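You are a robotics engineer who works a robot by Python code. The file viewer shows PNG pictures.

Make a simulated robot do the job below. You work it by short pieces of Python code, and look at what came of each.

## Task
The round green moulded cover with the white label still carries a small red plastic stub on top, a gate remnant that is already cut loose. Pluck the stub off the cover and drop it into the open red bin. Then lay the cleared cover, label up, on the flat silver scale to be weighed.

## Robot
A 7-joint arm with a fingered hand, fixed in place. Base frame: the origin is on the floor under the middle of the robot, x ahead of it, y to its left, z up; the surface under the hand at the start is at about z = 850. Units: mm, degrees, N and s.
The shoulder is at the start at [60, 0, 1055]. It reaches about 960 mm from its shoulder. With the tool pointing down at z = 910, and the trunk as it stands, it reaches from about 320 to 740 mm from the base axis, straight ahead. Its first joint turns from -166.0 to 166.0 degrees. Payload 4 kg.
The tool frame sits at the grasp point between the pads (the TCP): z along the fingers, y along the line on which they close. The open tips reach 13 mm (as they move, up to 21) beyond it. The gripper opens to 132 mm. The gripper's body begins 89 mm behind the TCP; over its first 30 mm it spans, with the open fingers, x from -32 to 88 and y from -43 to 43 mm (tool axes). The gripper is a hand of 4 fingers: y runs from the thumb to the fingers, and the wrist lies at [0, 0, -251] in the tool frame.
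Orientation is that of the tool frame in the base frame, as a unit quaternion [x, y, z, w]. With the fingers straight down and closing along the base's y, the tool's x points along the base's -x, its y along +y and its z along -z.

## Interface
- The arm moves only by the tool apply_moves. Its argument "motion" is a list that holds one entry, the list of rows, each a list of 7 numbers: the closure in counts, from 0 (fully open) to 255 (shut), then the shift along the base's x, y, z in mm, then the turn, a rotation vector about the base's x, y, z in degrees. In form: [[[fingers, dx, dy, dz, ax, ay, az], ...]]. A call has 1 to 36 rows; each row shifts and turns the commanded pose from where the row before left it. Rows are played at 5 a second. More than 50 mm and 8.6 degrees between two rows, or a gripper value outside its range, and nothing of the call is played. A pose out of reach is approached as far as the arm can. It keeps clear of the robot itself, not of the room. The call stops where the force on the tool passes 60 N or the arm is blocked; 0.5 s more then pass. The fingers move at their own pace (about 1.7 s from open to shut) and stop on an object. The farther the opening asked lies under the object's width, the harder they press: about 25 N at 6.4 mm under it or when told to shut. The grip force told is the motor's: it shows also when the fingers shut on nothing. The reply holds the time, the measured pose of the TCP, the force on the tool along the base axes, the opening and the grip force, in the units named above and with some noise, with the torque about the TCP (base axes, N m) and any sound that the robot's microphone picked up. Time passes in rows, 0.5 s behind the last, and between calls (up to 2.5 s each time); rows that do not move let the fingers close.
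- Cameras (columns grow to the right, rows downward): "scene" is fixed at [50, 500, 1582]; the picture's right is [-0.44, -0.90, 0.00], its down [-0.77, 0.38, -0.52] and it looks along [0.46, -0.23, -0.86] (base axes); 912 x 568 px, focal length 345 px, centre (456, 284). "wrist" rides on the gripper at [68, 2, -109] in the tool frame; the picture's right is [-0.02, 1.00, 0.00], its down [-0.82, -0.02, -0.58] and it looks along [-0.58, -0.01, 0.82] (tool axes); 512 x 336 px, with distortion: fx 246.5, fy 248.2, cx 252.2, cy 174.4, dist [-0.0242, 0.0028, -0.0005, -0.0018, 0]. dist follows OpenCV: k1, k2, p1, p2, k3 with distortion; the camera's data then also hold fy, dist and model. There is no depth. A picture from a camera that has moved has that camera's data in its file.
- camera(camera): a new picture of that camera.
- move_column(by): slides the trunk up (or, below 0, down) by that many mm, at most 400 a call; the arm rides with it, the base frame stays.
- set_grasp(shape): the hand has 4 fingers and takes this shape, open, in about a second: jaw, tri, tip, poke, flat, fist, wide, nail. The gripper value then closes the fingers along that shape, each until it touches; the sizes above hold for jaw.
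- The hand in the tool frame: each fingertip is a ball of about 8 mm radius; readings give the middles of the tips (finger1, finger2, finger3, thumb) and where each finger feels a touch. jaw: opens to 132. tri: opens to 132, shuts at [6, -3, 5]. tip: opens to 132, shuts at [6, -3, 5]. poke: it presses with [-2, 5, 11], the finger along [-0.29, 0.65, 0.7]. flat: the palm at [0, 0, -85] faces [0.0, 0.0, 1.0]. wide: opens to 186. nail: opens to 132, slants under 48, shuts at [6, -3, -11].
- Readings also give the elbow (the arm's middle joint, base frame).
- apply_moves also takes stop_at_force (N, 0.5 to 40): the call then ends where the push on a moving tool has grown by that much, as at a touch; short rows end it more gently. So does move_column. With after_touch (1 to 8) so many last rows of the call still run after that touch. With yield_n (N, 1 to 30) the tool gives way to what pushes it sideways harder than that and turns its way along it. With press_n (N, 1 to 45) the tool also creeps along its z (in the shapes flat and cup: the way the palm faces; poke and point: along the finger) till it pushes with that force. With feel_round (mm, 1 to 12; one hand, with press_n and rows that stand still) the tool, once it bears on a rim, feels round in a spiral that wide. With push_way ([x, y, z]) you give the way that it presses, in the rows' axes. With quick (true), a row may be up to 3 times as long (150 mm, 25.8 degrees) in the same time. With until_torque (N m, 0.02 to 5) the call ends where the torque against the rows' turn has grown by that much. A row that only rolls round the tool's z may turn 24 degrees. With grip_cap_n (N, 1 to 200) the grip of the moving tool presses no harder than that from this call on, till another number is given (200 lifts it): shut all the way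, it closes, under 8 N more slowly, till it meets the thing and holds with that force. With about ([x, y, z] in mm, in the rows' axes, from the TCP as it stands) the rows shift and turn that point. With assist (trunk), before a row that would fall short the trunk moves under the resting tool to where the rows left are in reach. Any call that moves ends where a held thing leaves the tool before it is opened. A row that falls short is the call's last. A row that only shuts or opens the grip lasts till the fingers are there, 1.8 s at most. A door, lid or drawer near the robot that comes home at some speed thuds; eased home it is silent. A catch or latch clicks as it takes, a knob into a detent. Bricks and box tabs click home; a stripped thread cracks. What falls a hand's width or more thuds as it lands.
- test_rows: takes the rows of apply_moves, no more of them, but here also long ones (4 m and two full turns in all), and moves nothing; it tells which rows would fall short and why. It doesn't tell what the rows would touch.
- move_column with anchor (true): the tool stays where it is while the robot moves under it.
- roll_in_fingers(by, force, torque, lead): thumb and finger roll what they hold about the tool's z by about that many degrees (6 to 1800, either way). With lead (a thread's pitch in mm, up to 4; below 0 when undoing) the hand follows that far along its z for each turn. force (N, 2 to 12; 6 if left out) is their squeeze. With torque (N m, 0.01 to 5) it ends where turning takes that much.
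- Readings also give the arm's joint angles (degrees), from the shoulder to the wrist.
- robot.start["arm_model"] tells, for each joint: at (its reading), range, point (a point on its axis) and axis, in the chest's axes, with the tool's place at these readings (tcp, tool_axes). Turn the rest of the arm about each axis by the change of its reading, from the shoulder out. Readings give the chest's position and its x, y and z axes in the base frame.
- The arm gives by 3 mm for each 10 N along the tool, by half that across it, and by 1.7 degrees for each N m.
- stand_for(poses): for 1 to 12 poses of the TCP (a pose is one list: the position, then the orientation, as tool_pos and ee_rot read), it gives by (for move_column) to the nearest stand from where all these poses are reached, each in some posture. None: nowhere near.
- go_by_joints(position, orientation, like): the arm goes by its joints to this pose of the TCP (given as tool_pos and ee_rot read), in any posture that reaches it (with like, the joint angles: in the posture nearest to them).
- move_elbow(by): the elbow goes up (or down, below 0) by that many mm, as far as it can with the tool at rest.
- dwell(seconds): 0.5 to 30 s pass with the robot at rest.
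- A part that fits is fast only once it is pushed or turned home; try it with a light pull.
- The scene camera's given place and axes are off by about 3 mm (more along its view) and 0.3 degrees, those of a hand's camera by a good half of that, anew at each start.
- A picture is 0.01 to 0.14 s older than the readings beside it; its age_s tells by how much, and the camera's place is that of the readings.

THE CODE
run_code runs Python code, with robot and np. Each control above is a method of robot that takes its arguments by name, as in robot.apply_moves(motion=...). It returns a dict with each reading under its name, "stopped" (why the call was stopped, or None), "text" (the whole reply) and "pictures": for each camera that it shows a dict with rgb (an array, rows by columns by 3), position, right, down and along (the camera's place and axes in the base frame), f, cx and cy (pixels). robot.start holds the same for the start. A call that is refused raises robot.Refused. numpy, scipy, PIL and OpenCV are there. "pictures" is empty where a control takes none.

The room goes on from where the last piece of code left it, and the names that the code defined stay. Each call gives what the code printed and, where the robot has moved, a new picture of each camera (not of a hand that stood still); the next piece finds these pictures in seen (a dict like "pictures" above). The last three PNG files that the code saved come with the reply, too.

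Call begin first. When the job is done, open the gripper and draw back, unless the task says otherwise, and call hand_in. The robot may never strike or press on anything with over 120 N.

Request:
begin()

```text
The code runs in /workdir/runs/start0.
t: 0.0
tool_pos: [296.4, 235.1, 1278.6]
ee_rot: [0.0, 1.0, -0.001, 0.0]
contact_force: [0.1, 0.9, 1.1]
wrist_torque: [0.0, 0.03, -0.03]
opening: 132.2
gripper_force: 0.1
shape: jaw
fingertips: [[18.6, 74.5, 4.8], [-17.8, 74.4, 5.0], [-17.8, -74.3, 5.1], [17.8, -73.4, 5.0]]
joint angles: [-43.3, -3.1, 1.5, 81.2, 0.1, 102.0, -45.3]
elbow: [71.2, 10.8, 1428.4]
trunk travel left (down, up): [-500.0, 90.0]
chest position: [1.1, -1.0, 1055.0]
chest axes: [[1.0, 0.0002, -0.0001], [-0.0002, 1.0, -0.0001], [0.0001, 0.0001, 1.0]]
at 0 s; pictures: scene, wrist
```

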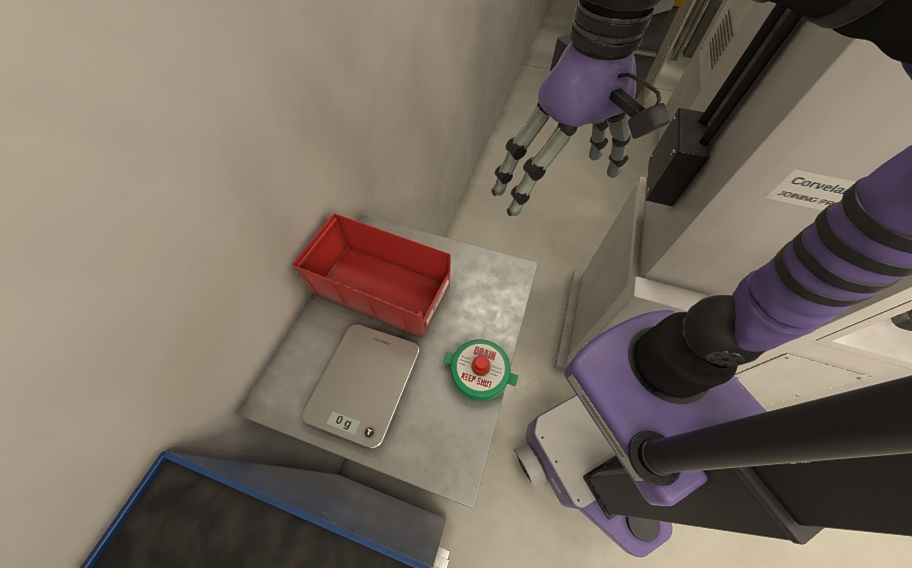

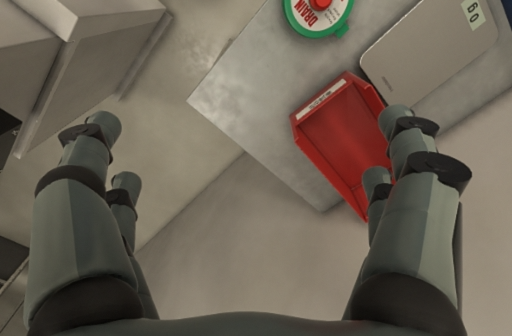

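```python
from PIL import Image
import cv2
s=robot.start
print(s.keys())
for k,v in s['pictures'].items():
    print(k,{a:b for a,b in v.items() if a!='rgb'})
print(s['arm_model'])
sc=s['pictures']['scene']['rgb']
Image.fromarray(sc).crop((420,310,540,430)).resize((960,960),Image.LANCZOS).save('a.png')
Image.fromarray(sc).crop((220,190,560,520)).resize((1020,990),Image.LANCZOS).save('b.png')
Image.fromarray(s['pictures']['wrist']['rgb']).resize((1280,840),Image.LANCZOS).save('c.png')
```

```text
dict_keys(['stopped', 'text', 't', 'tool_pos', 'ee_rot', 'contact_force', 'wrist_torque', 'opening', 'gripper_force', 'shape', 'fingertips', 'joint angles', 'elbow', 'trunk travel left (down, up)', 'chest position', 'chest axes', 'pictures', 'arm_model'])
scene {'position': array([  50.,  500., 1582.]), 'right': array([-0.442, -0.897,  0.   ]), 'down': array([-0.7685,  0.3787, -0.5157]), 'along': array([ 0.4626, -0.2279, -0.8568]), 'f': 345.3, 'cx': 456.0, 'cy': 284.0, 'age_s': 0.054}
wrist {'position': array([ 226.5,  236.3, 1389.1]), 'right': array([2.490e-02, 9.997e-01, 6.000e-04]), 'down': array([ 0.8158, -0.0207,  0.578 ]), 'along': array([ 0.5778, -0.014 , -0.816 ]), 'f': 246.5, 'cx': 252.2, 'cy': 174.4, 'fy': 248.2, 'dist': array([-0.0242,  0.0028, -0.0005, -0.0018,  0.    ]), 'model': 'radial', 'age_s': 0.03}
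{'at': [-43.25, -3.13, 1.46, 81.17, 0.08, 101.96, -45.29], 'range': [[-164.0, 164.0], [-84.0, 118.0], [-147.0, 147.0], [2.0, 147.0], [-164.0, 164.0], [-115.0, 115.0], [-172.0, 172.0]], 'point': [[59.9, -0.1, -165.4], [59.9, -0.1, 0.2], [55.5, -4.2, 110.9], [71.8, 12.4, 371.3], [139.7, 79.8, 429.9], [295.8, 234.4, 476.6], [295.8, 234.4, 406.6]], 'axis': [[0.0001, 0.0001, -1.0], [-0.6852, 0.7283, 0.0], [-0.0399, -0.0375, 0.9985], [-0.7035, 0.7107, -0.0014], [0.695, 0.6884, 0.2074], [-0.7037, 0.7105, -0.0001], [0.0002, 0.0001, -1.0]], 'slides': [False, False, False, False, False, False, False], 'tcp': [295.9, 234.4, 225.2], 'tool_axes': [[-1.0, -0.0002, -0.0002], [-0.0002, 1.0, 0.0001], [0.0002, 0.0001, -1.0]]}
at 0 s; pictures: a.png, b.png, c.png
```

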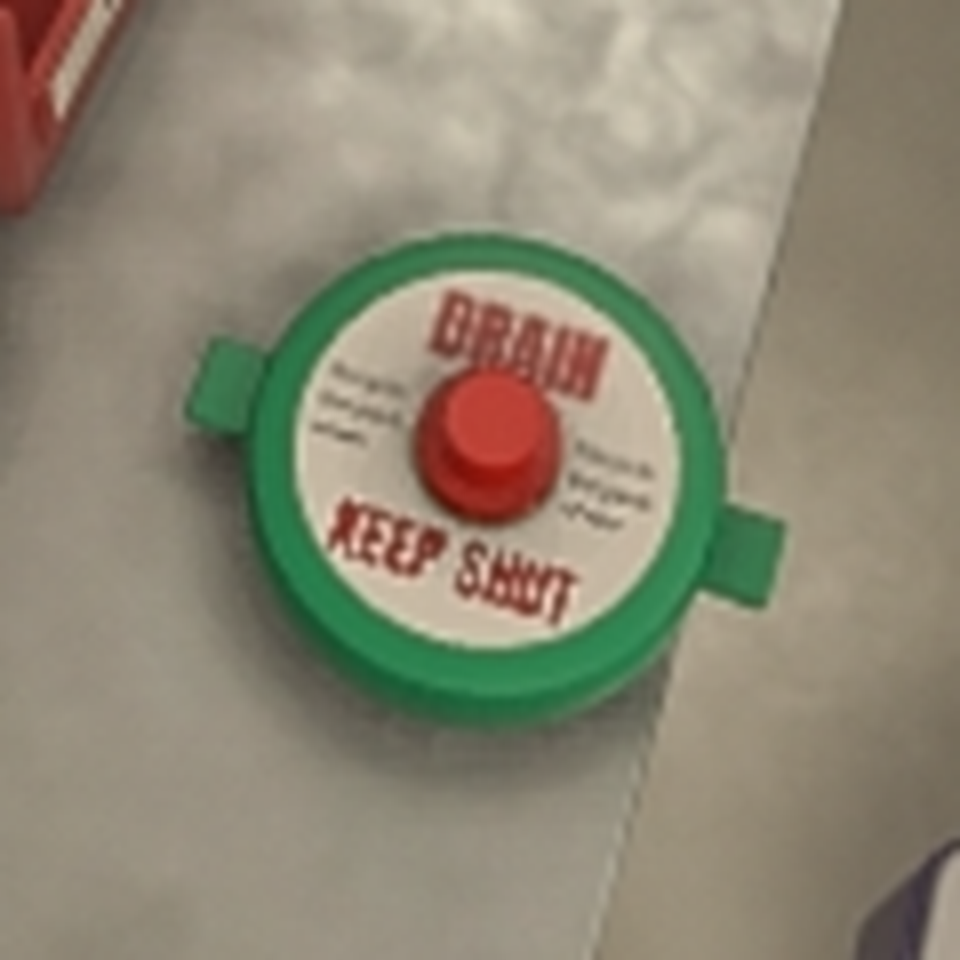

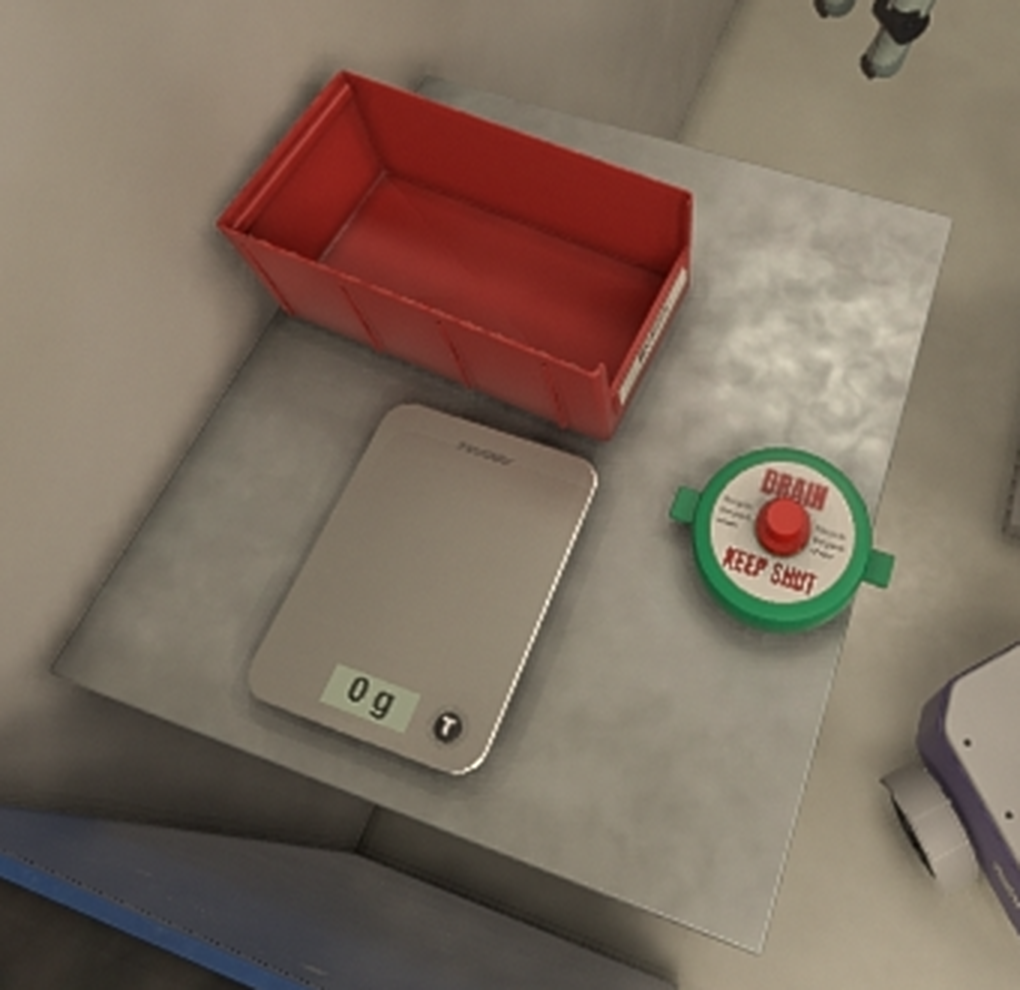

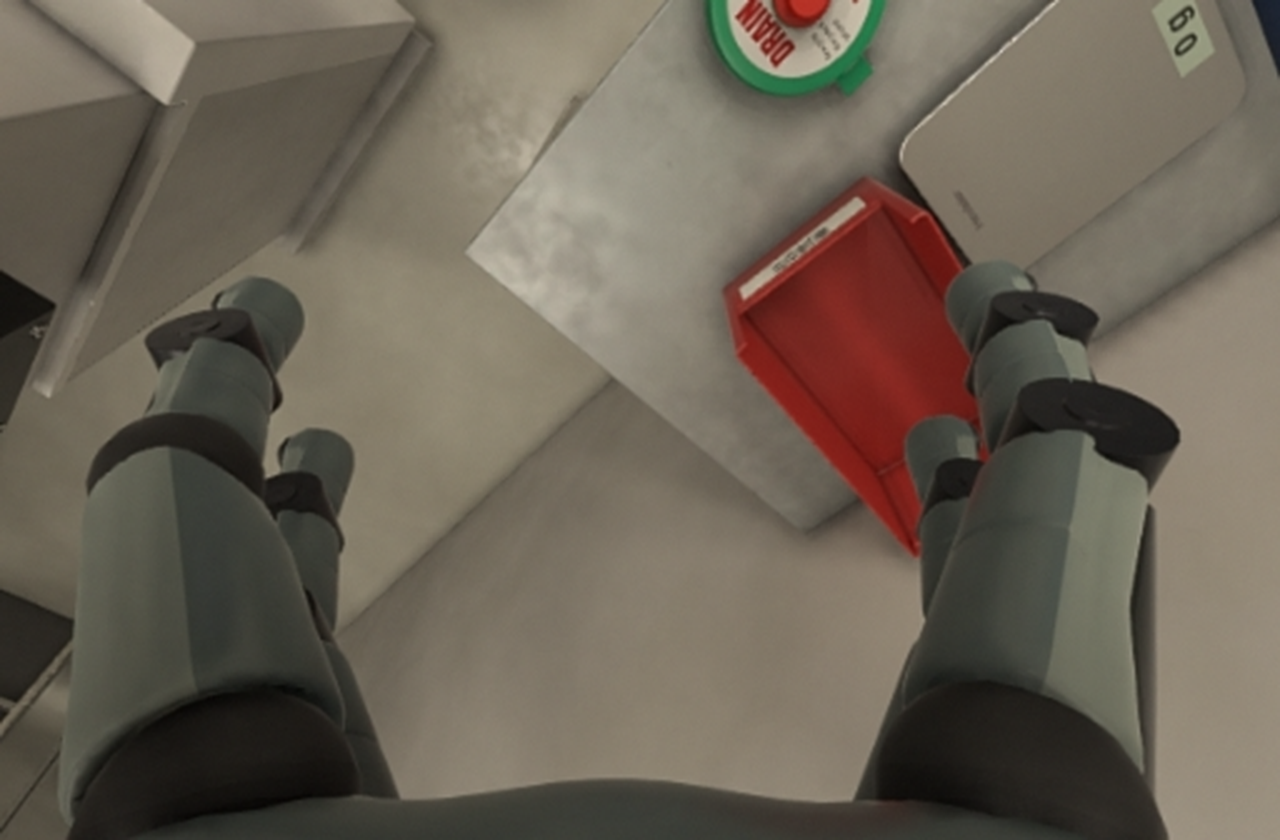

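```python
from scipy.spatial.transform import Rotation as R
np.set_printoptions(precision=1,suppress=True)
def ray(c,u,v):
    if 'dist' in c:
        K=np.array([[c['f'],0,c['cx']],[0,c['fy'],c['cy']],[0,0,1]])
        x,y=cv2.undistortPoints(np.array([[[u,v]]],float),K,np.array(c['dist']))[0,0]
    else:
        x=(u-c['cx'])/c['f'];y=(v-c['cy'])/c['f']
    d=np.array(c['along'])+x*np.array(c['right'])+y*np.array(c['down'])
    return np.array(c['position'],float),d/np.linalg.norm(d)
def onz(c,u,v,z):
    p,d=ray(c,u,v); return p+d*(z-p[2])/d[2]
def tri(*obs):
    A=np.zeros((3,3));b=np.zeros(3);rs=[]
    for c,u,v in obs:
        p,d=ray(c,u,v);M=np.eye(3)-np.outer(d,d);A+=M;b+=M@p;rs.append((p,M))
    X=np.linalg.solve(A,b)
    return X,[round(float(np.linalg.norm(M@(X-p))),1) for p,M in rs]
def proj(c,P):
    P=np.atleast_2d(P)-np.array(c['position'])
    x=P@c['right']/(P@c['along']);y=P@c['down']/(P@c['along'])
    if 'dist' in c:
        k1,k2,p1,p2,k3=c['dist'];r2=x*x+y*y;f=1+k1*r2+k2*r2*r2
        x,y=x*f+2*p1*x*y+p2*(r2+2*x*x),y*f+p1*(r2+2*y*y)+2*p2*x*y
        return np.c_[c['cx']+c['f']*x,c['cy']+c['fy']*y]
    return np.c_[c['cx']+c['f']*x,c['cy']+c['f']*y]
S0=s['pictures']['scene'];W0=s['pictures']['wrist']
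def b2(u,v): return (220+u/3-.5,190+v/3-.5)
def w2(u,v): return (u/2.5-.5,v/2.5-.5)
print('corner',tri((S0,*b2(951,217)),(W0,*w2(467,251))))
print('corner2',tri((S0,*b2(424,75)),(W0,*w2(808,532))))
print('stubtop',tri((S0,420+491/8-.5,310+418/8-.5),(W0,*w2(806,0))))
print('tab',tri((S0,420+222/8-.5,310+385/8-.5),(W0,*w2(856,76))))
print('disp',tri((S0,*b2(371,698)),(W0,*w2(1182,32))))
print('bin far top',tri((S0,*b2(343,71)),(W0,*w2(916,555))))
print('bin near top',tri((S0,*b2(691,193)),(W0,*w2(738,354))))
print('bin near top2',tri((S0,*b2(603,367)),(W0,*w2(926,213))))
for n,p in dict(c1=(951,217),c2=(424,75),c3=(52,667),c4=(761,952)).items(): print(n,onz(S0,*b2(*p),850))
```

```text
corner (array([407.4,  89.4, 852.7]), [5.0, 5.0])
corner2 (array([775.9, 443.8, 834.4]), [5.6, 5.6])
stubtop (array([229.4, 353. , 897.1]), [2.3, 2.3])
tab (array([278.1, 405.8, 860.7]), [3.3, 3.3])
disp (array([252.2, 647. , 855. ]), [2.8, 2.8])
bin far top (array([685.7, 509.8, 961. ]), [4.5, 4.5])
bin near top (array([453.9, 313.9, 966.1]), [3.4, 3.4])
bin near top2 (array([346.5, 428.5, 978.2]), [3.1, 3.1])
c1 [413.4  90.  850. ]
c2 [768.5 444.7 850. ]
c3 [370.4 836.5 850. ]
c4 [ 16.  482.7 850. ]
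at 0 s; pictures: none, as the robot has not moved
```

```python
last=s
def Rz(yaw): return R.from_euler('z',yaw,degrees=True)*R.from_quat([0,1,0,0])
def rows_to(pos,rot,g,step=40,astep=7,n=None):
    p=np.array(last['tool_pos']);r=R.from_quat(last['ee_rot'])
    d=np.array(pos,float)-p; rv=np.degrees((rot*r.inv()).as_rotvec()) if rot is not None else np.zeros(3)
    if n is None: n=int(max(1,np.ceil(np.linalg.norm(d)/step),np.ceil(np.linalg.norm(rv)/astep)))
    return [[g,*(d/n),*(rv/n)] for _ in range(n)]
def do(rows,show=True,**k):
    global last
    last=robot.apply_moves(motion=[[[float(x) for x in r] for r in rows]],**k)
    if show: print(last['text'])
    return last
def go(pos,rot,g,step=40,astep=7,n=None,show=True,**k):
    return do(rows_to(pos,rot,g,step,astep,n),show,**k)
def crop(c,box,k,name):
    im=Image.fromarray(c['rgb']).crop(box);im.resize((im.width*k,im.height*k),Image.LANCZOS).save(name)
rows=rows_to([200,324,1060],Rz(45),0,step=30)
print(robot.test_rows(motion=[[[float(x) for x in r] for r in rows]])['text'])
do(rows+[[0]*7]*2)
W1=robot.camera(camera='wrist')['pictures']['wrist']
crop(W1,(0,0,512,336),3,'a.png')
```

```text
every row is in reach
fingertips at the last pose, as now bent (base frame): [[135.0, 363.0, 1056.0], [160.0, 389.0, 1056.0], [265.0, 284.0, 1056.0], [239.0, 259.0, 1056.0]]
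t: 2.7
tool_pos: [199.6, 322.9, 1060.9]
ee_rot: [-0.384, 0.923, -0.002, 0.0]
contact_force: [-0.1, 0.5, -0.3]
mean force: [-0.22, 0.03, -0.18]
wrist_torque: [-0.04, -0.03, 0.03]
opening: 132.2
gripper_force: 0.0
shape: jaw
fingertips: [[18.6, 74.5, 4.8], [-17.8, 74.4, 5.0], [-17.8, -74.3, 5.1], [17.8, -73.4, 5.0]]
joint angles: [-53.5, 0.4, 13.1, 115.8, -0.2, 63.9, -68.5]
elbow: [78.5, 34.6, 1426.5]
joints allow a turn about the tool's z of: [240.0, -100.0]
trunk travel left (down, up): [-500.0, 90.0]
chest position: [1.1, -1.0, 1055.0]
chest axes: [[1.0, 0.0002, -0.0001], [-0.0002, 1.0, -0.0001], [0.0001, 0.0001, 1.0]]
at 3 s; pictures: scene, wrist, a.png
```

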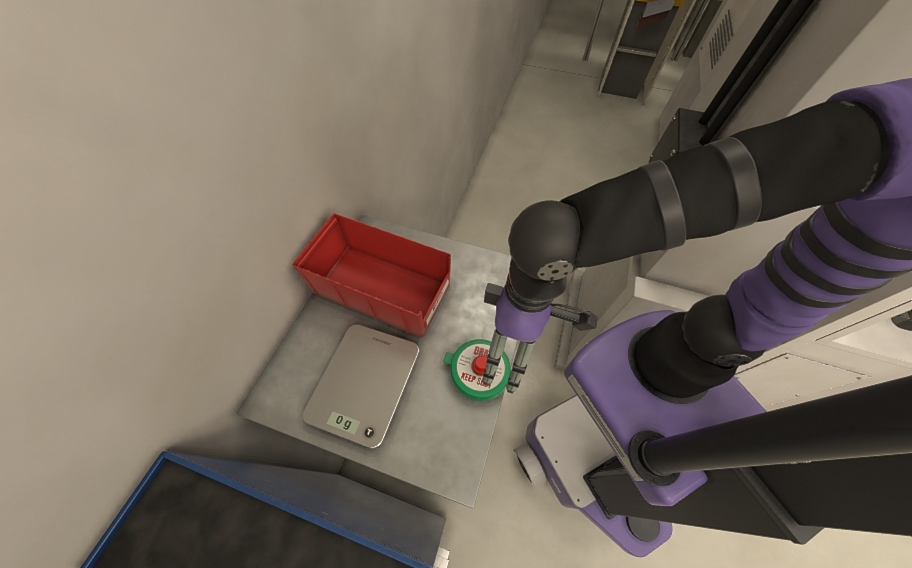

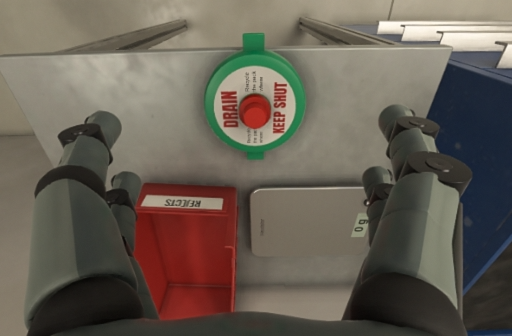

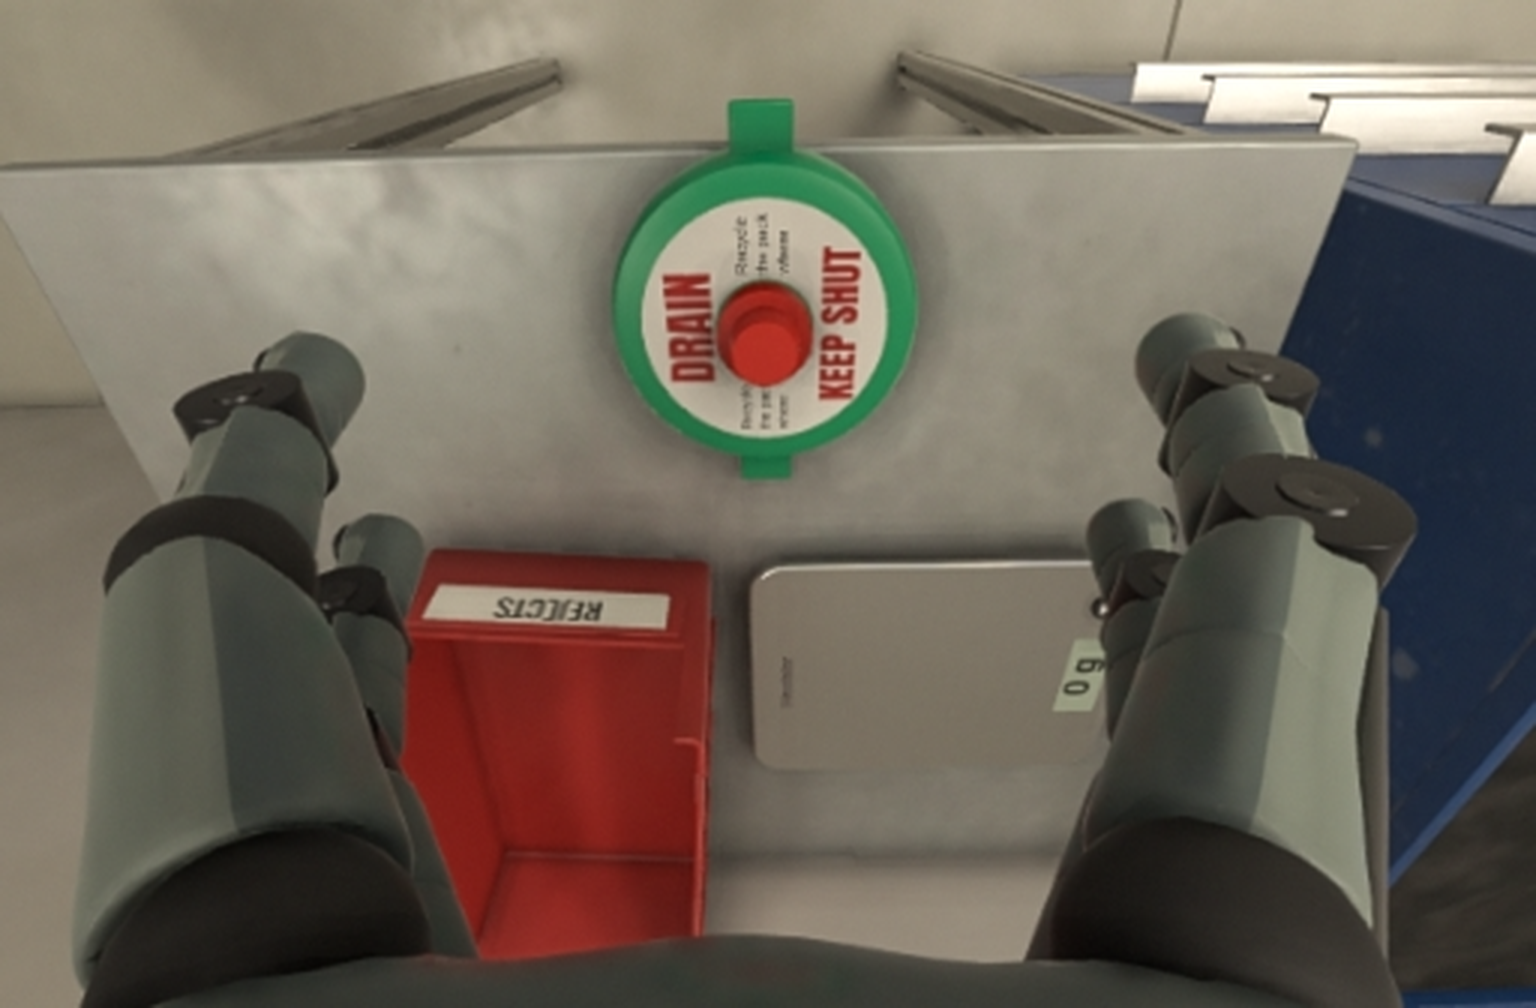

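```python
go([165,290,980],Rz(45),0,step=25,show=False);do([[0]*7]*2)
W2=robot.camera(camera='wrist')['pictures']['wrist']
crop(W2,(128,40,384,296),4,'a.png')
go([229,353,975],Rz(45),0,step=25,show=False);do([[0]*7]*2)
W3=robot.camera(camera='wrist')['pictures']['wrist']
crop(W3,(128,0,384,256),4,'b.png')
crop(W1,(128,0,384,256),4,'c.png')
```

```text
t: 4.6
tool_pos: [165.4, 291.0, 981.7]
ee_rot: [-0.382, 0.924, 0.002, -0.001]
contact_force: [-0.2, -0.3, 0.1]
mean force: [0.17, -0.01, -0.08]
wrist_torque: [-0.02, 0.0, -0.01]
opening: 132.2
gripper_force: 0.1
shape: jaw
fingertips: [[18.6, 74.5, 4.8], [-17.8, 74.4, 5.0], [-17.8, -74.3, 5.1], [17.8, -73.4, 5.0]]
joint angles: [-54.6, -0.2, 15.3, 131.9, 0.4, 48.0, -65.2]
elbow: [71.0, 33.4, 1424.1]
joints allow a turn about the tool's z of: [230.0, -100.0]
trunk travel left (down, up): [-500.0, 90.0]
chest position: [1.1, -1.0, 1055.0]
chest axes: [[1.0, 0.0002, -0.0001], [-0.0002, 1.0, -0.0001], [0.0001, 0.0001, 1.0]]
t: 6.3
tool_pos: [227.9, 352.7, 974.5]
ee_rot: [-0.382, 0.924, 0.002, -0.001]
contact_force: [0.8, 0.3, 0.1]
mean force: [-0.17, 0.08, 0.01]
wrist_torque: [0.0, 0.0, 0.0]
opening: 132.2
gripper_force: 0.2
shape: jaw
fingertips: [[18.6, 74.5, 4.8], [-17.8, 74.4, 5.0], [-17.8, -74.3, 5.1], [17.8, -73.4, 5.0]]
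joint angles: [-52.3, 12.0, 13.5, 118.3, -3.3, 49.9, -67.2]
elbow: [120.2, 92.8, 1411.5]
joints allow a turn about the tool's z of: [250.0, -110.0]
trunk travel left (down, up): [-500.0, 90.0]
chest position: [1.1, -1.0, 1055.0]
chest axes: [[1.0, 0.0002, -0.0001], [-0.0002, 1.0, -0.0001], [0.0001, 0.0001, 1.0]]
at 6 s; pictures: scene, wrist, a.png, b.png, c.png
```

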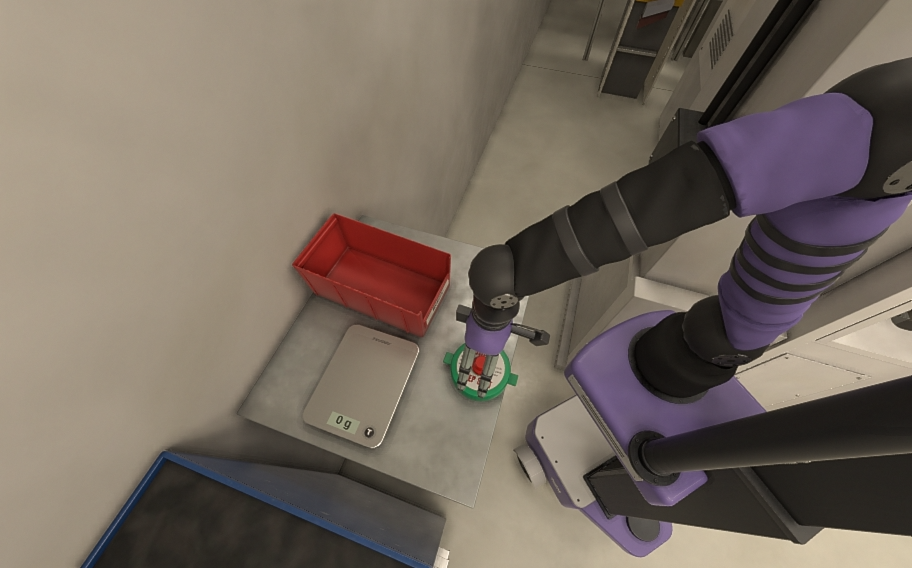

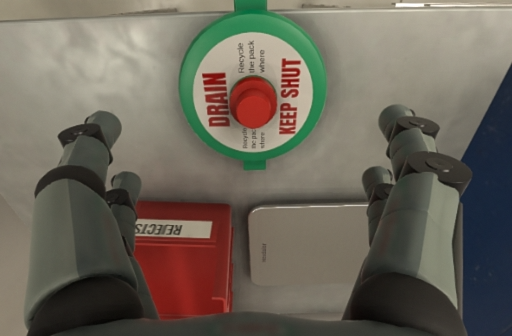

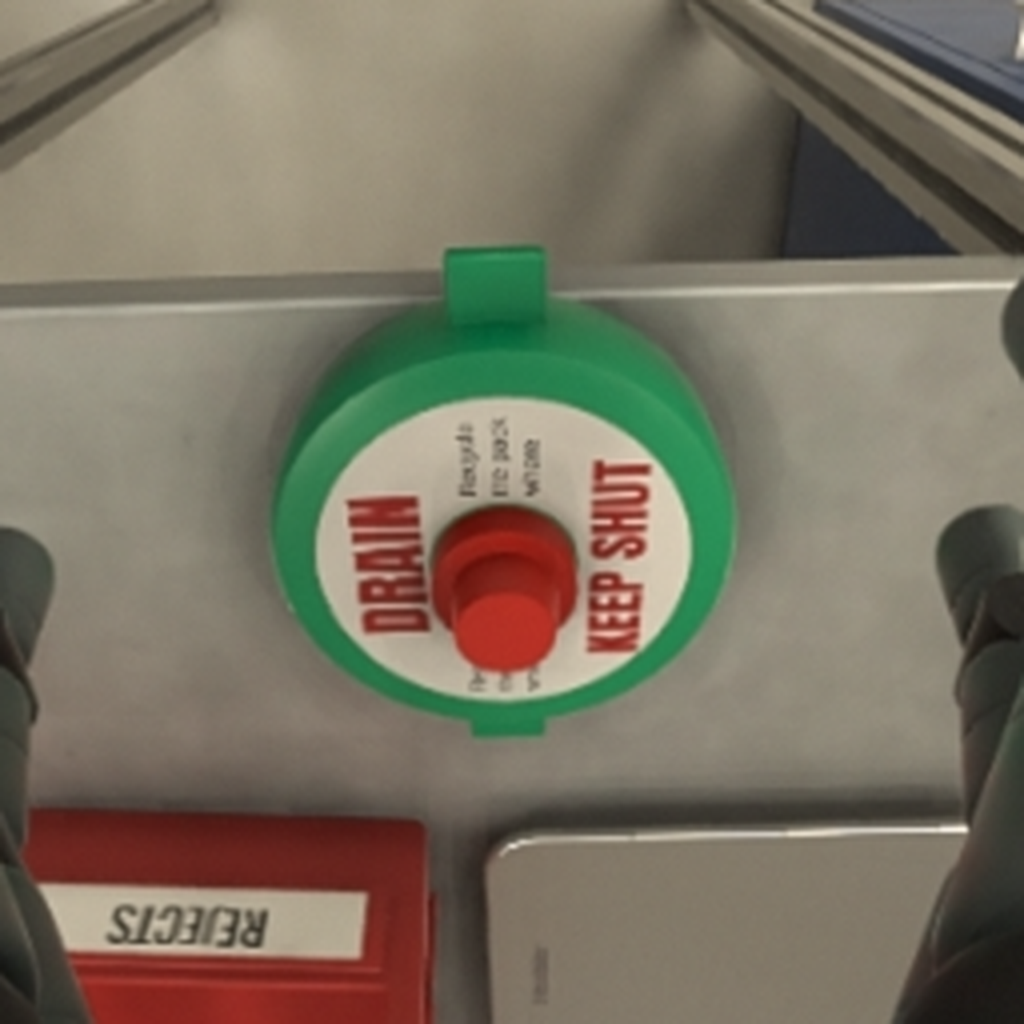

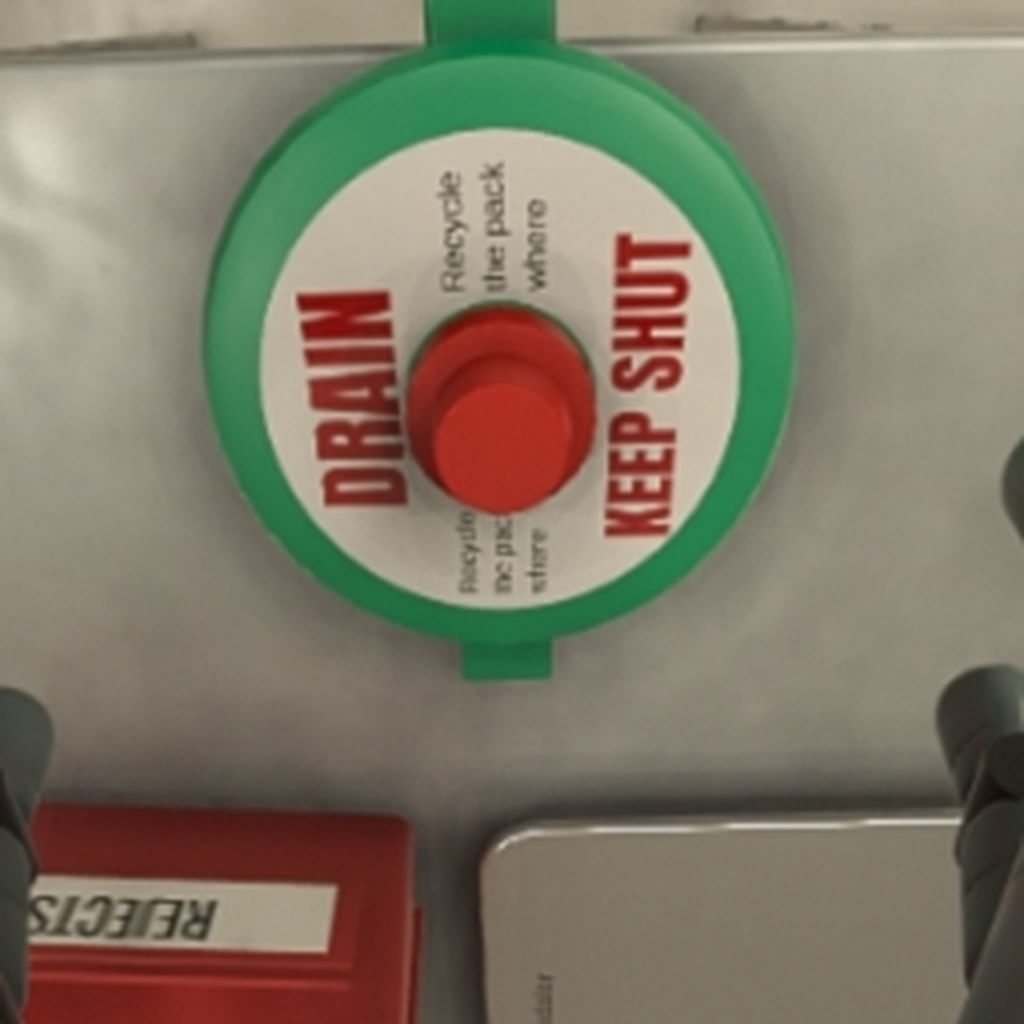

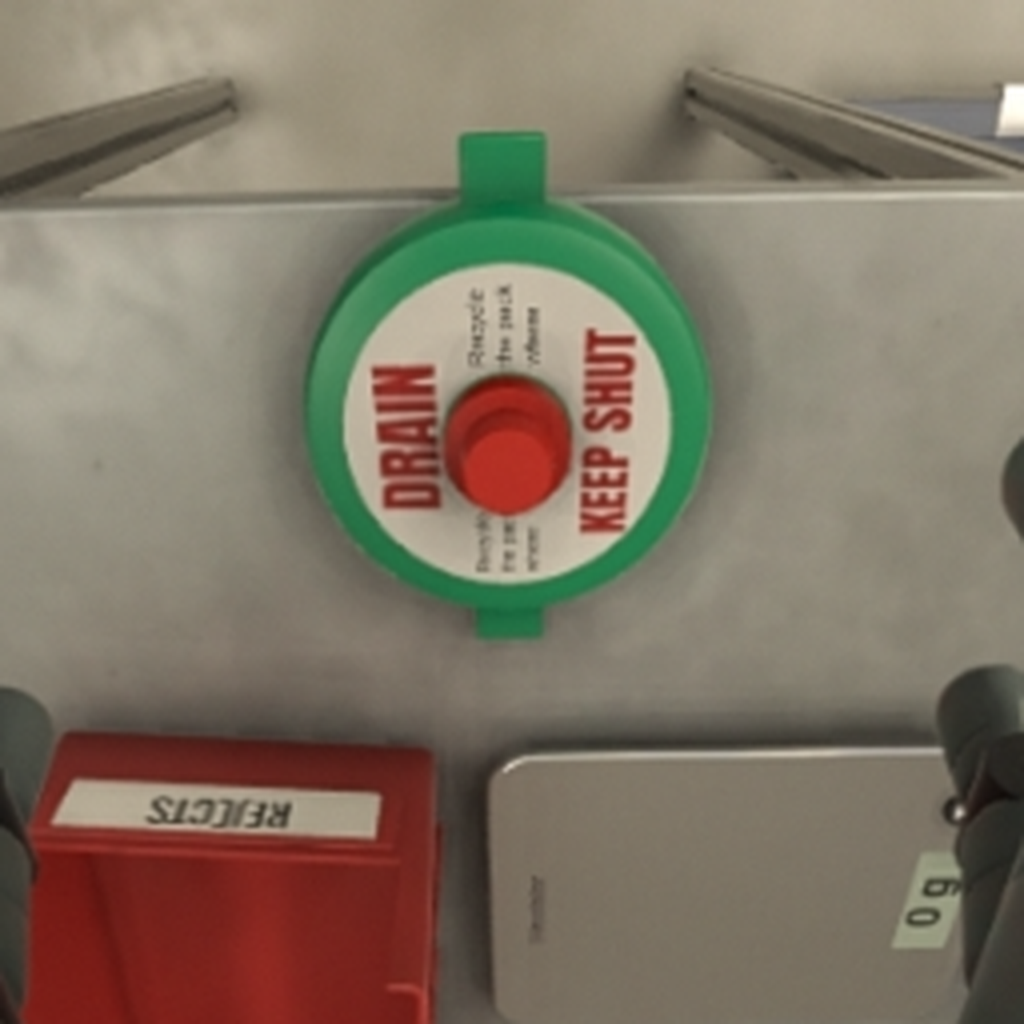

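```python
def o1(u,v): return (W1,128+u/4-.5,v/4-.5)
def o2(u,v): return (W2,128+u/4-.5,40+v/4-.5)
def o3(u,v): return (W3,128+u/4-.5,v/4-.5)
def oS(u,v): return (S0,420+u/8-.5,310+v/8-.5)
print('stub top',tri(o1(508,472),o2(506,632),o3(503,448)), tri(o1(508,472),o2(506,632),o3(503,448),oS(491,418)))
print('D corner',tri(o1(386,510),o2(366,635),o3(326,506)))
print('N corner',tri(o1(372,367),o2(347,499),o3(297,293)))
print('T corner',tri(o1(635,334),o2(651,464),o3(691,241)))
print('K corner',tri(o1(623,533),o2(635,652),o3(668,535)))
print('far tab L',tri(o1(478,639),o2(473,738),o3(464,681)))
print('far tab R',tri(o1(543,637),o2(544,735),o3(551,678)))
print('near tab L',tri(o1(459,133),o2(444,250)))
print('near tab R',tri(o1(545,131),o2(546,247)))
print('scale corner',tri(o1(505,765),o2(502,847),o3(497,842)))
def fitc(P):
    P=np.array(P)[:,:2];A=np.c_[2*P,np.ones(len(P))];x=np.linalg.lstsq(A,(P**2).sum(1),rcond=None)[0]
    r=np.sqrt(x[2]+x[0]**2+x[1]**2);return x[:2],round(r,1),np.linalg.norm(P-x[:2],axis=1)-r
for z in (870,875,880):
    print(z,'label',[fitc([onz(*o(*p),z) for p in ps])[:2] for o,ps in ((o1,[(344,425),(672,420),(507,263),(510,582)]),(o2,[(316,550),(692,547),(502,397),(506,700)]),(o3,[(260,368),(740,365),(498,128),(502,609)]))])
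    print(z,'rim',[fitc([onz(*o(*p),z) for p in ps])[:2] for o,ps in ((o2,[(283,545),(726,540),(500,350),(508,721)]),(o3,[(208,350),(792,345),(495,55),(507,642)]))])
for z in (895,900,905):
    print(z,'top',[fitc([onz(*o(*p),z) for p in ps])[:2] for o,ps in ((o2,[(455,632),(557,630),(505,592),(507,673)]),(o3,[(433,448),(572,446),(502,382),(503,514)]))])
for z in (880,885):
    print(z,'flange',[fitc([onz(*o(*p),z) for p in ps])[:2] for o,ps in ((o2,[(434,590),(577,588),(505,526)]),(o3,[(408,412),(596,410),(501,320)]))])
```

```text
stub top (array([227.2, 352.3, 907.3]), [0.4, 0.1, 0.4]) (array([229.4, 354.5, 902.1]), [1.3, 1.0, 0.7, 1.0])
D corner (array([270.8, 340.4, 881. ]), [0.2, 0.0, 0.3])
N corner (array([239.5, 308.8, 880.2]), [0.3, 0.0, 0.2])
T corner (array([180.1, 357.8, 879.2]), [0.5, 0.1, 0.4])
K corner (array([224.1, 401.2, 879.8]), [0.1, 0.3, 0.4])
far tab L (array([292.2, 400.3, 866.2]), [0.3, 0.1, 0.3])
far tab R (array([275.8, 416.8, 865.6]), [0.4, 0.2, 0.4])
near tab L (array([178.8, 287.1, 866.5]), [0.0, 0.0])
near tab R (array([162.2, 303.7, 866.4]), [0.1, 0.1])
scale corner (array([331. , 450.2, 861.2]), [0.8, 0.3, 1.0])
870 label [(array([229.6, 354.7]), np.float64(51.4)), (array([232.7, 357.6]), np.float64(52.0)), (array([230.3, 355.1]), np.float64(52.2))]
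870 rim [(array([231.4, 356.5]), np.float64(61.9)), (array([229.5, 354.5]), np.float64(63.0))]
875 label [(array([228.3, 353.4]), np.float64(50.5)), (array([230. , 354.9]), np.float64(50.8)), (array([229.1, 353.9]), np.float64(51.0))]
875 rim [(array([228.8, 354. ]), np.float64(60.5)), (array([228.3, 353.3]), np.float64(61.5))]
880 label [(array([227., 352.]), np.float64(49.7)), (array([227.4, 352.3]), np.float64(49.7)), (array([227.9, 352.8]), np.float64(49.8))]
880 rim [(array([226.1, 351.4]), np.float64(59.1)), (array([227.1, 352.1]), np.float64(60.0))]
895 top [(array([235.1, 360.2]), np.float64(13.5)), (array([231.2, 356.3]), np.float64(13.7))]
900 top [(array([232.1, 357.2]), np.float64(13.2)), (array([229.8, 354.9]), np.float64(13.4))]
905 top [(array([229. , 354.2]), np.float64(12.8)), (array([228.4, 353.6]), np.float64(13.0))]
880 flange [(array([232.1, 357.3]), np.float64(19.4)), (array([230.2, 355.4]), np.float64(19.8))]
885 flange [(array([229.4, 354.6]), np.float64(19.0)), (array([228.9, 354.1]), np.float64(19.3))]
at 6 s; pictures: none, as the robot has not moved
```

```python
last=robot.set_grasp(shape='tip');print(last['text'])
for g in (100,160,200):
    do([[g,0,0,0,0,0,0]]*3,show=False);print(g,last['opening'],last['fingertips'],last['tool_pos'])
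```

```text
t: 7.2
tool_pos: [228.1, 352.8, 974.3]
ee_rot: [-0.382, 0.924, 0.002, -0.001]
contact_force: [-0.5, 0.0, 0.1]
wrist_torque: [0.01, -0.01, 0.02]
opening: 132.2
gripper_force: 0.0
shape: tip
fingertips: [[18.6, 74.5, 4.8], [-17.8, 74.4, 5.0], [-17.8, -74.3, 5.1], [17.8, -73.4, 5.0]]
joint angles: [-52.3, 12.0, 13.5, 118.2, -3.3, 49.9, -67.2]
elbow: [120.2, 92.8, 1411.5]
trunk travel left (down, up): [-500.0, 90.0]
chest position: [1.1, -1.0, 1055.0]
chest axes: [[1.0, 0.0002, -0.0001], [-0.0002, 1.0, -0.0001], [0.0001, 0.0001, 1.0]]
100 80.9 [[18.1, 48.6, 5.3], [-17.8, 47.7, 5.1], [-17.9, -47.9, 5.0], [18.2, -47.7, 6.6]] [228.1, 352.8, 974.3]
160 47.8 [[18.6, 33.3, 6.6], [-17.8, 32.9, 5.7], [-17.9, -33.0, 6.3], [18.6, -31.9, 5.6]] [228.1, 352.7, 974.3]
200 27.9 [[18.4, 21.4, 5.0], [-18.1, 22.8, 4.8], [-18.3, -21.1, 5.4], [17.8, -21.6, 4.6]] [228.1, 352.8, 974.3]
at 12 s; pictures: scene, wrist
```

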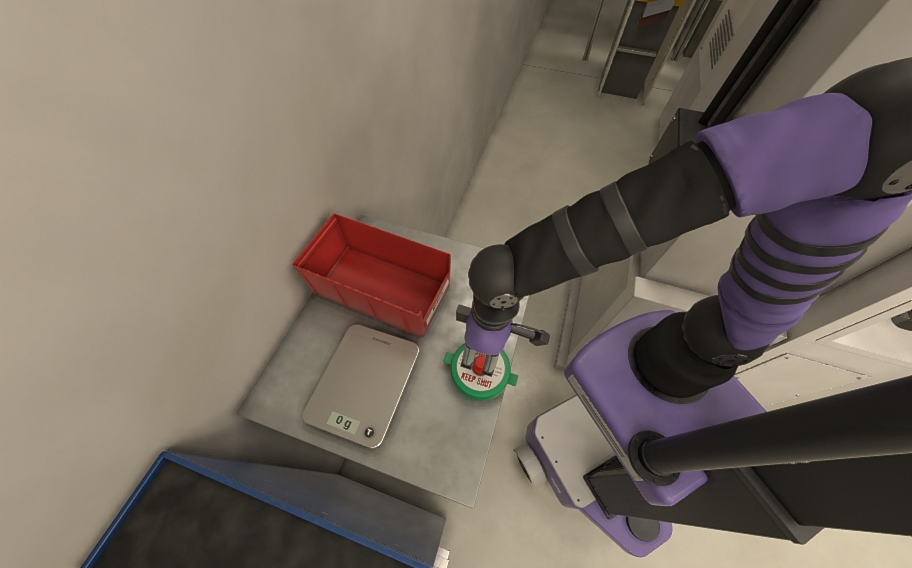

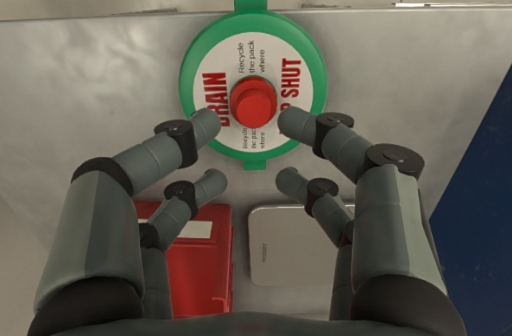

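```python
for g in (230,255):
    do([[g,0,0,0,0,0,0]]*3,show=False);print(g,last['opening'],last['fingertips'],last['tool_pos'])
print(last['text'])
Wc=robot.camera(camera='wrist')['pictures']['wrist']
crop(Wc,(128,0,384,256),4,'a.png')
do([[150,0,0,0,0,0,0]]*3,show=False);print(last['opening'],last['fingertips'],last['tool_pos'])
```

```text
230 13.0 [[18.2, 13.9, 5.1], [-18.1, 13.8, 6.0], [-17.8, -14.1, 5.1], [18.0, -13.5, 4.1]] [228.1, 352.8, 974.3]
255 0.0 [[18.0, 4.6, 4.8], [-17.9, 5.2, 5.1], [-17.4, -4.2, 4.2], [17.3, -4.1, 4.1]] [228.1, 352.8, 974.3]
t: 14.6
tool_pos: [228.1, 352.8, 974.3]
ee_rot: [-0.382, 0.924, 0.002, -0.001]
contact_force: [-0.3, 0.3, 0.6]
mean force: [0.24, -0.11, -0.09]
wrist_torque: [0.0, 0.01, -0.01]
opening: 0.0
gripper_force: 25.2
shape: tip
fingertips: [[18.0, 4.6, 4.8], [-17.9, 5.2, 5.1], [-17.4, -4.2, 4.2], [17.3, -4.1, 4.1]]
joint angles: [-52.3, 12.0, 13.5, 118.2, -3.3, 49.9, -67.2]
elbow: [120.2, 92.8, 1411.5]
joints allow a turn about the tool's z of: [250.0, -110.0]
trunk travel left (down, up): [-500.0, 90.0]
chest position: [1.1, -1.0, 1055.0]
chest axes: [[1.0, 0.0002, -0.0001], [-0.0002, 1.0, -0.0001], [0.0001, 0.0001, 1.0]]
53.8 [[18.6, 35.2, 4.3], [-18.0, 35.8, 5.3], [-17.3, -35.3, 5.4], [18.3, -34.6, 5.5]] [228.1, 352.8, 974.3]
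at 16 s; pictures: scene, wrist, a.png
```

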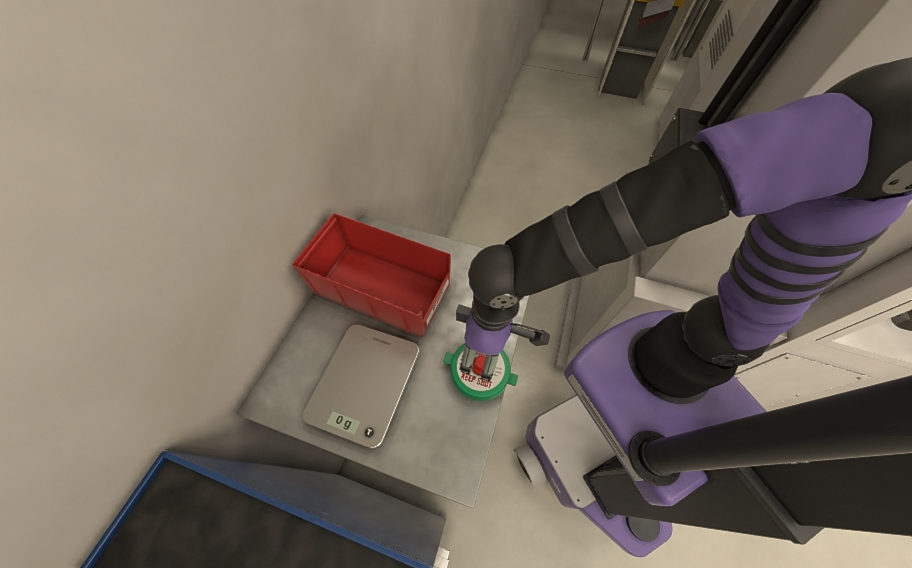

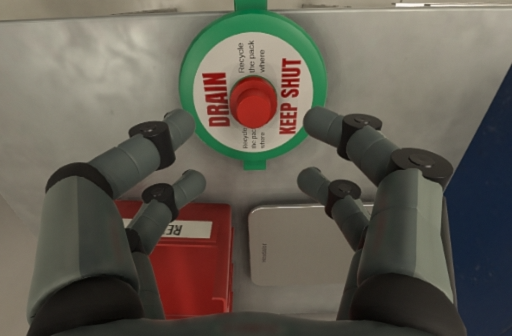

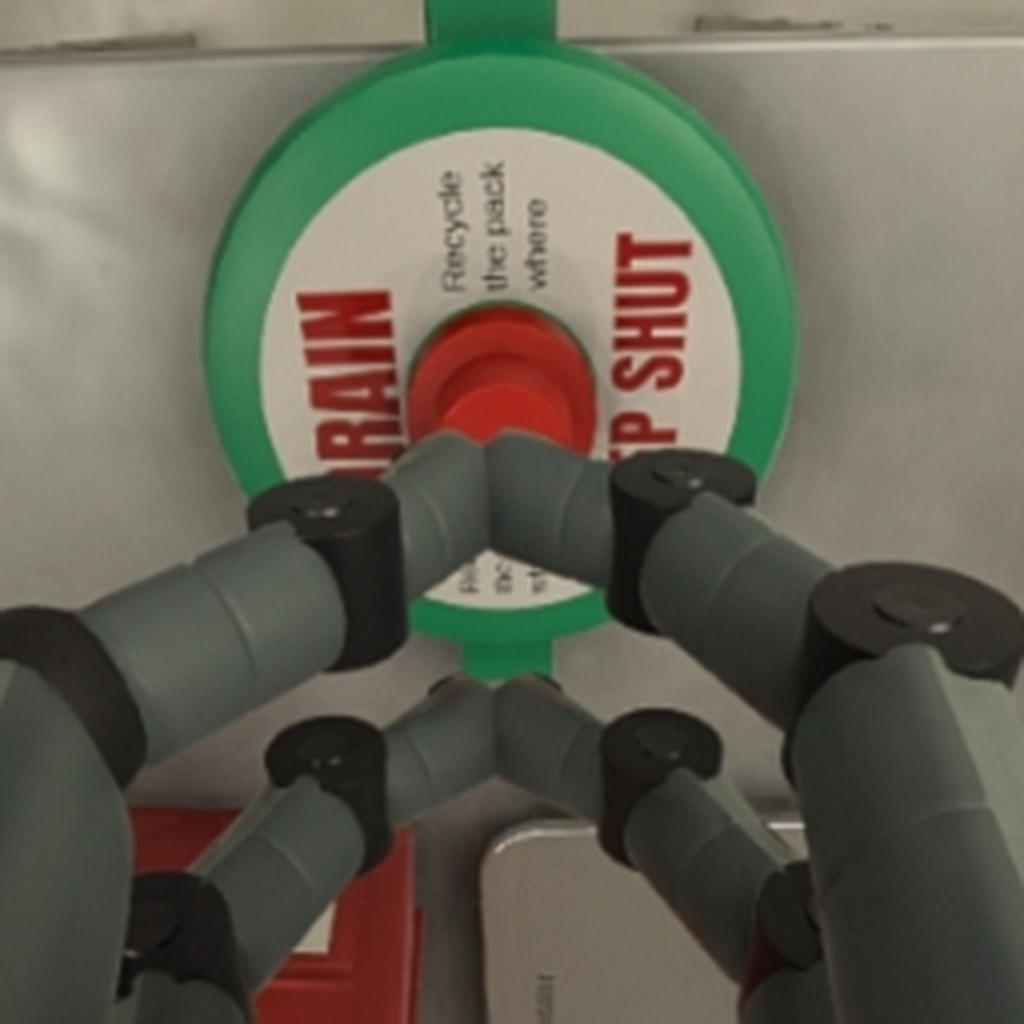

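```python
def tool2base(p): return np.array(last['tool_pos'])+R.from_quat(last['ee_rot']).apply(p)
stub=np.array([227.4,352.3])
ex=np.array([1,1])/2**.5; ey=np.array([-1,1])/2**.5
T=stub+18*ex
go([*T,930],Rz(45),150,step=15,show=False);do([[150,0,0,0,0,0,0]]*2)
W4=robot.camera(camera='wrist')['pictures']['wrist']
def overlay(c,box,k,name,pts):
    im=np.array(Image.fromarray(c['rgb']).crop(box).resize(((box[2]-box[0])*k,(box[3]-box[1])*k),Image.LANCZOS))
    for u,v in proj(c,np.array(pts)):
        cv2.circle(im,(int((u+.5-box[0])*k),int((v+.5-box[1])*k)),2,(0,255,255),-1)
    Image.fromarray(im).save(name)
def circ(c,r,z,n=24): return [[c[0]+r*np.cos(a),c[1]+r*np.sin(a),z] for a in np.linspace(0,2*np.pi,n,endpoint=False)]
overlay(W4,(128,0,384,256),4,'a.png',circ(stub,12.8,907)+circ(stub,19,888)+circ(stub,60,880)+[tool2base(p) for p in last['fingertips']])
print([tool2base(p) for p in last['fingertips']])
```

```text
t: 17.7
tool_pos: [240.7, 364.9, 928.7]
ee_rot: [-0.382, 0.924, 0.0, 0.004]
contact_force: [0.1, 0.0, 0.0]
mean force: [-0.25, -0.03, 0.14]
wrist_torque: [-0.03, 0.01, 0.01]
opening: 53.8
gripper_force: 0.0
shape: tip
fingertips: [[18.6, 35.2, 4.3], [-18.0, 35.8, 5.3], [-17.3, -35.3, 5.4], [18.3, -34.6, 5.5]]
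joint angles: [-52.8, 18.6, 12.9, 118.1, -6.3, 43.7, -65.2]
elbow: [144.7, 126.6, 1392.0]
joints allow a turn about the tool's z of: [270.0, -160.0]
trunk travel left (down, up): [-500.0, 90.0]
chest position: [1.1, -0.9, 1055.0]
chest axes: [[1.0, 0.0002, -0.0001], [-0.0002, 1.0, -0.0001], [0.0001, 0.0001, 1.0]]
[array([202.7, 376.7, 924.2]), array([228.2, 403. , 923.4]), array([277.9, 352.1, 923.5]), array([252.2, 327.5, 923.2])]
at 18 s; pictures: scene, wrist, a.png
```

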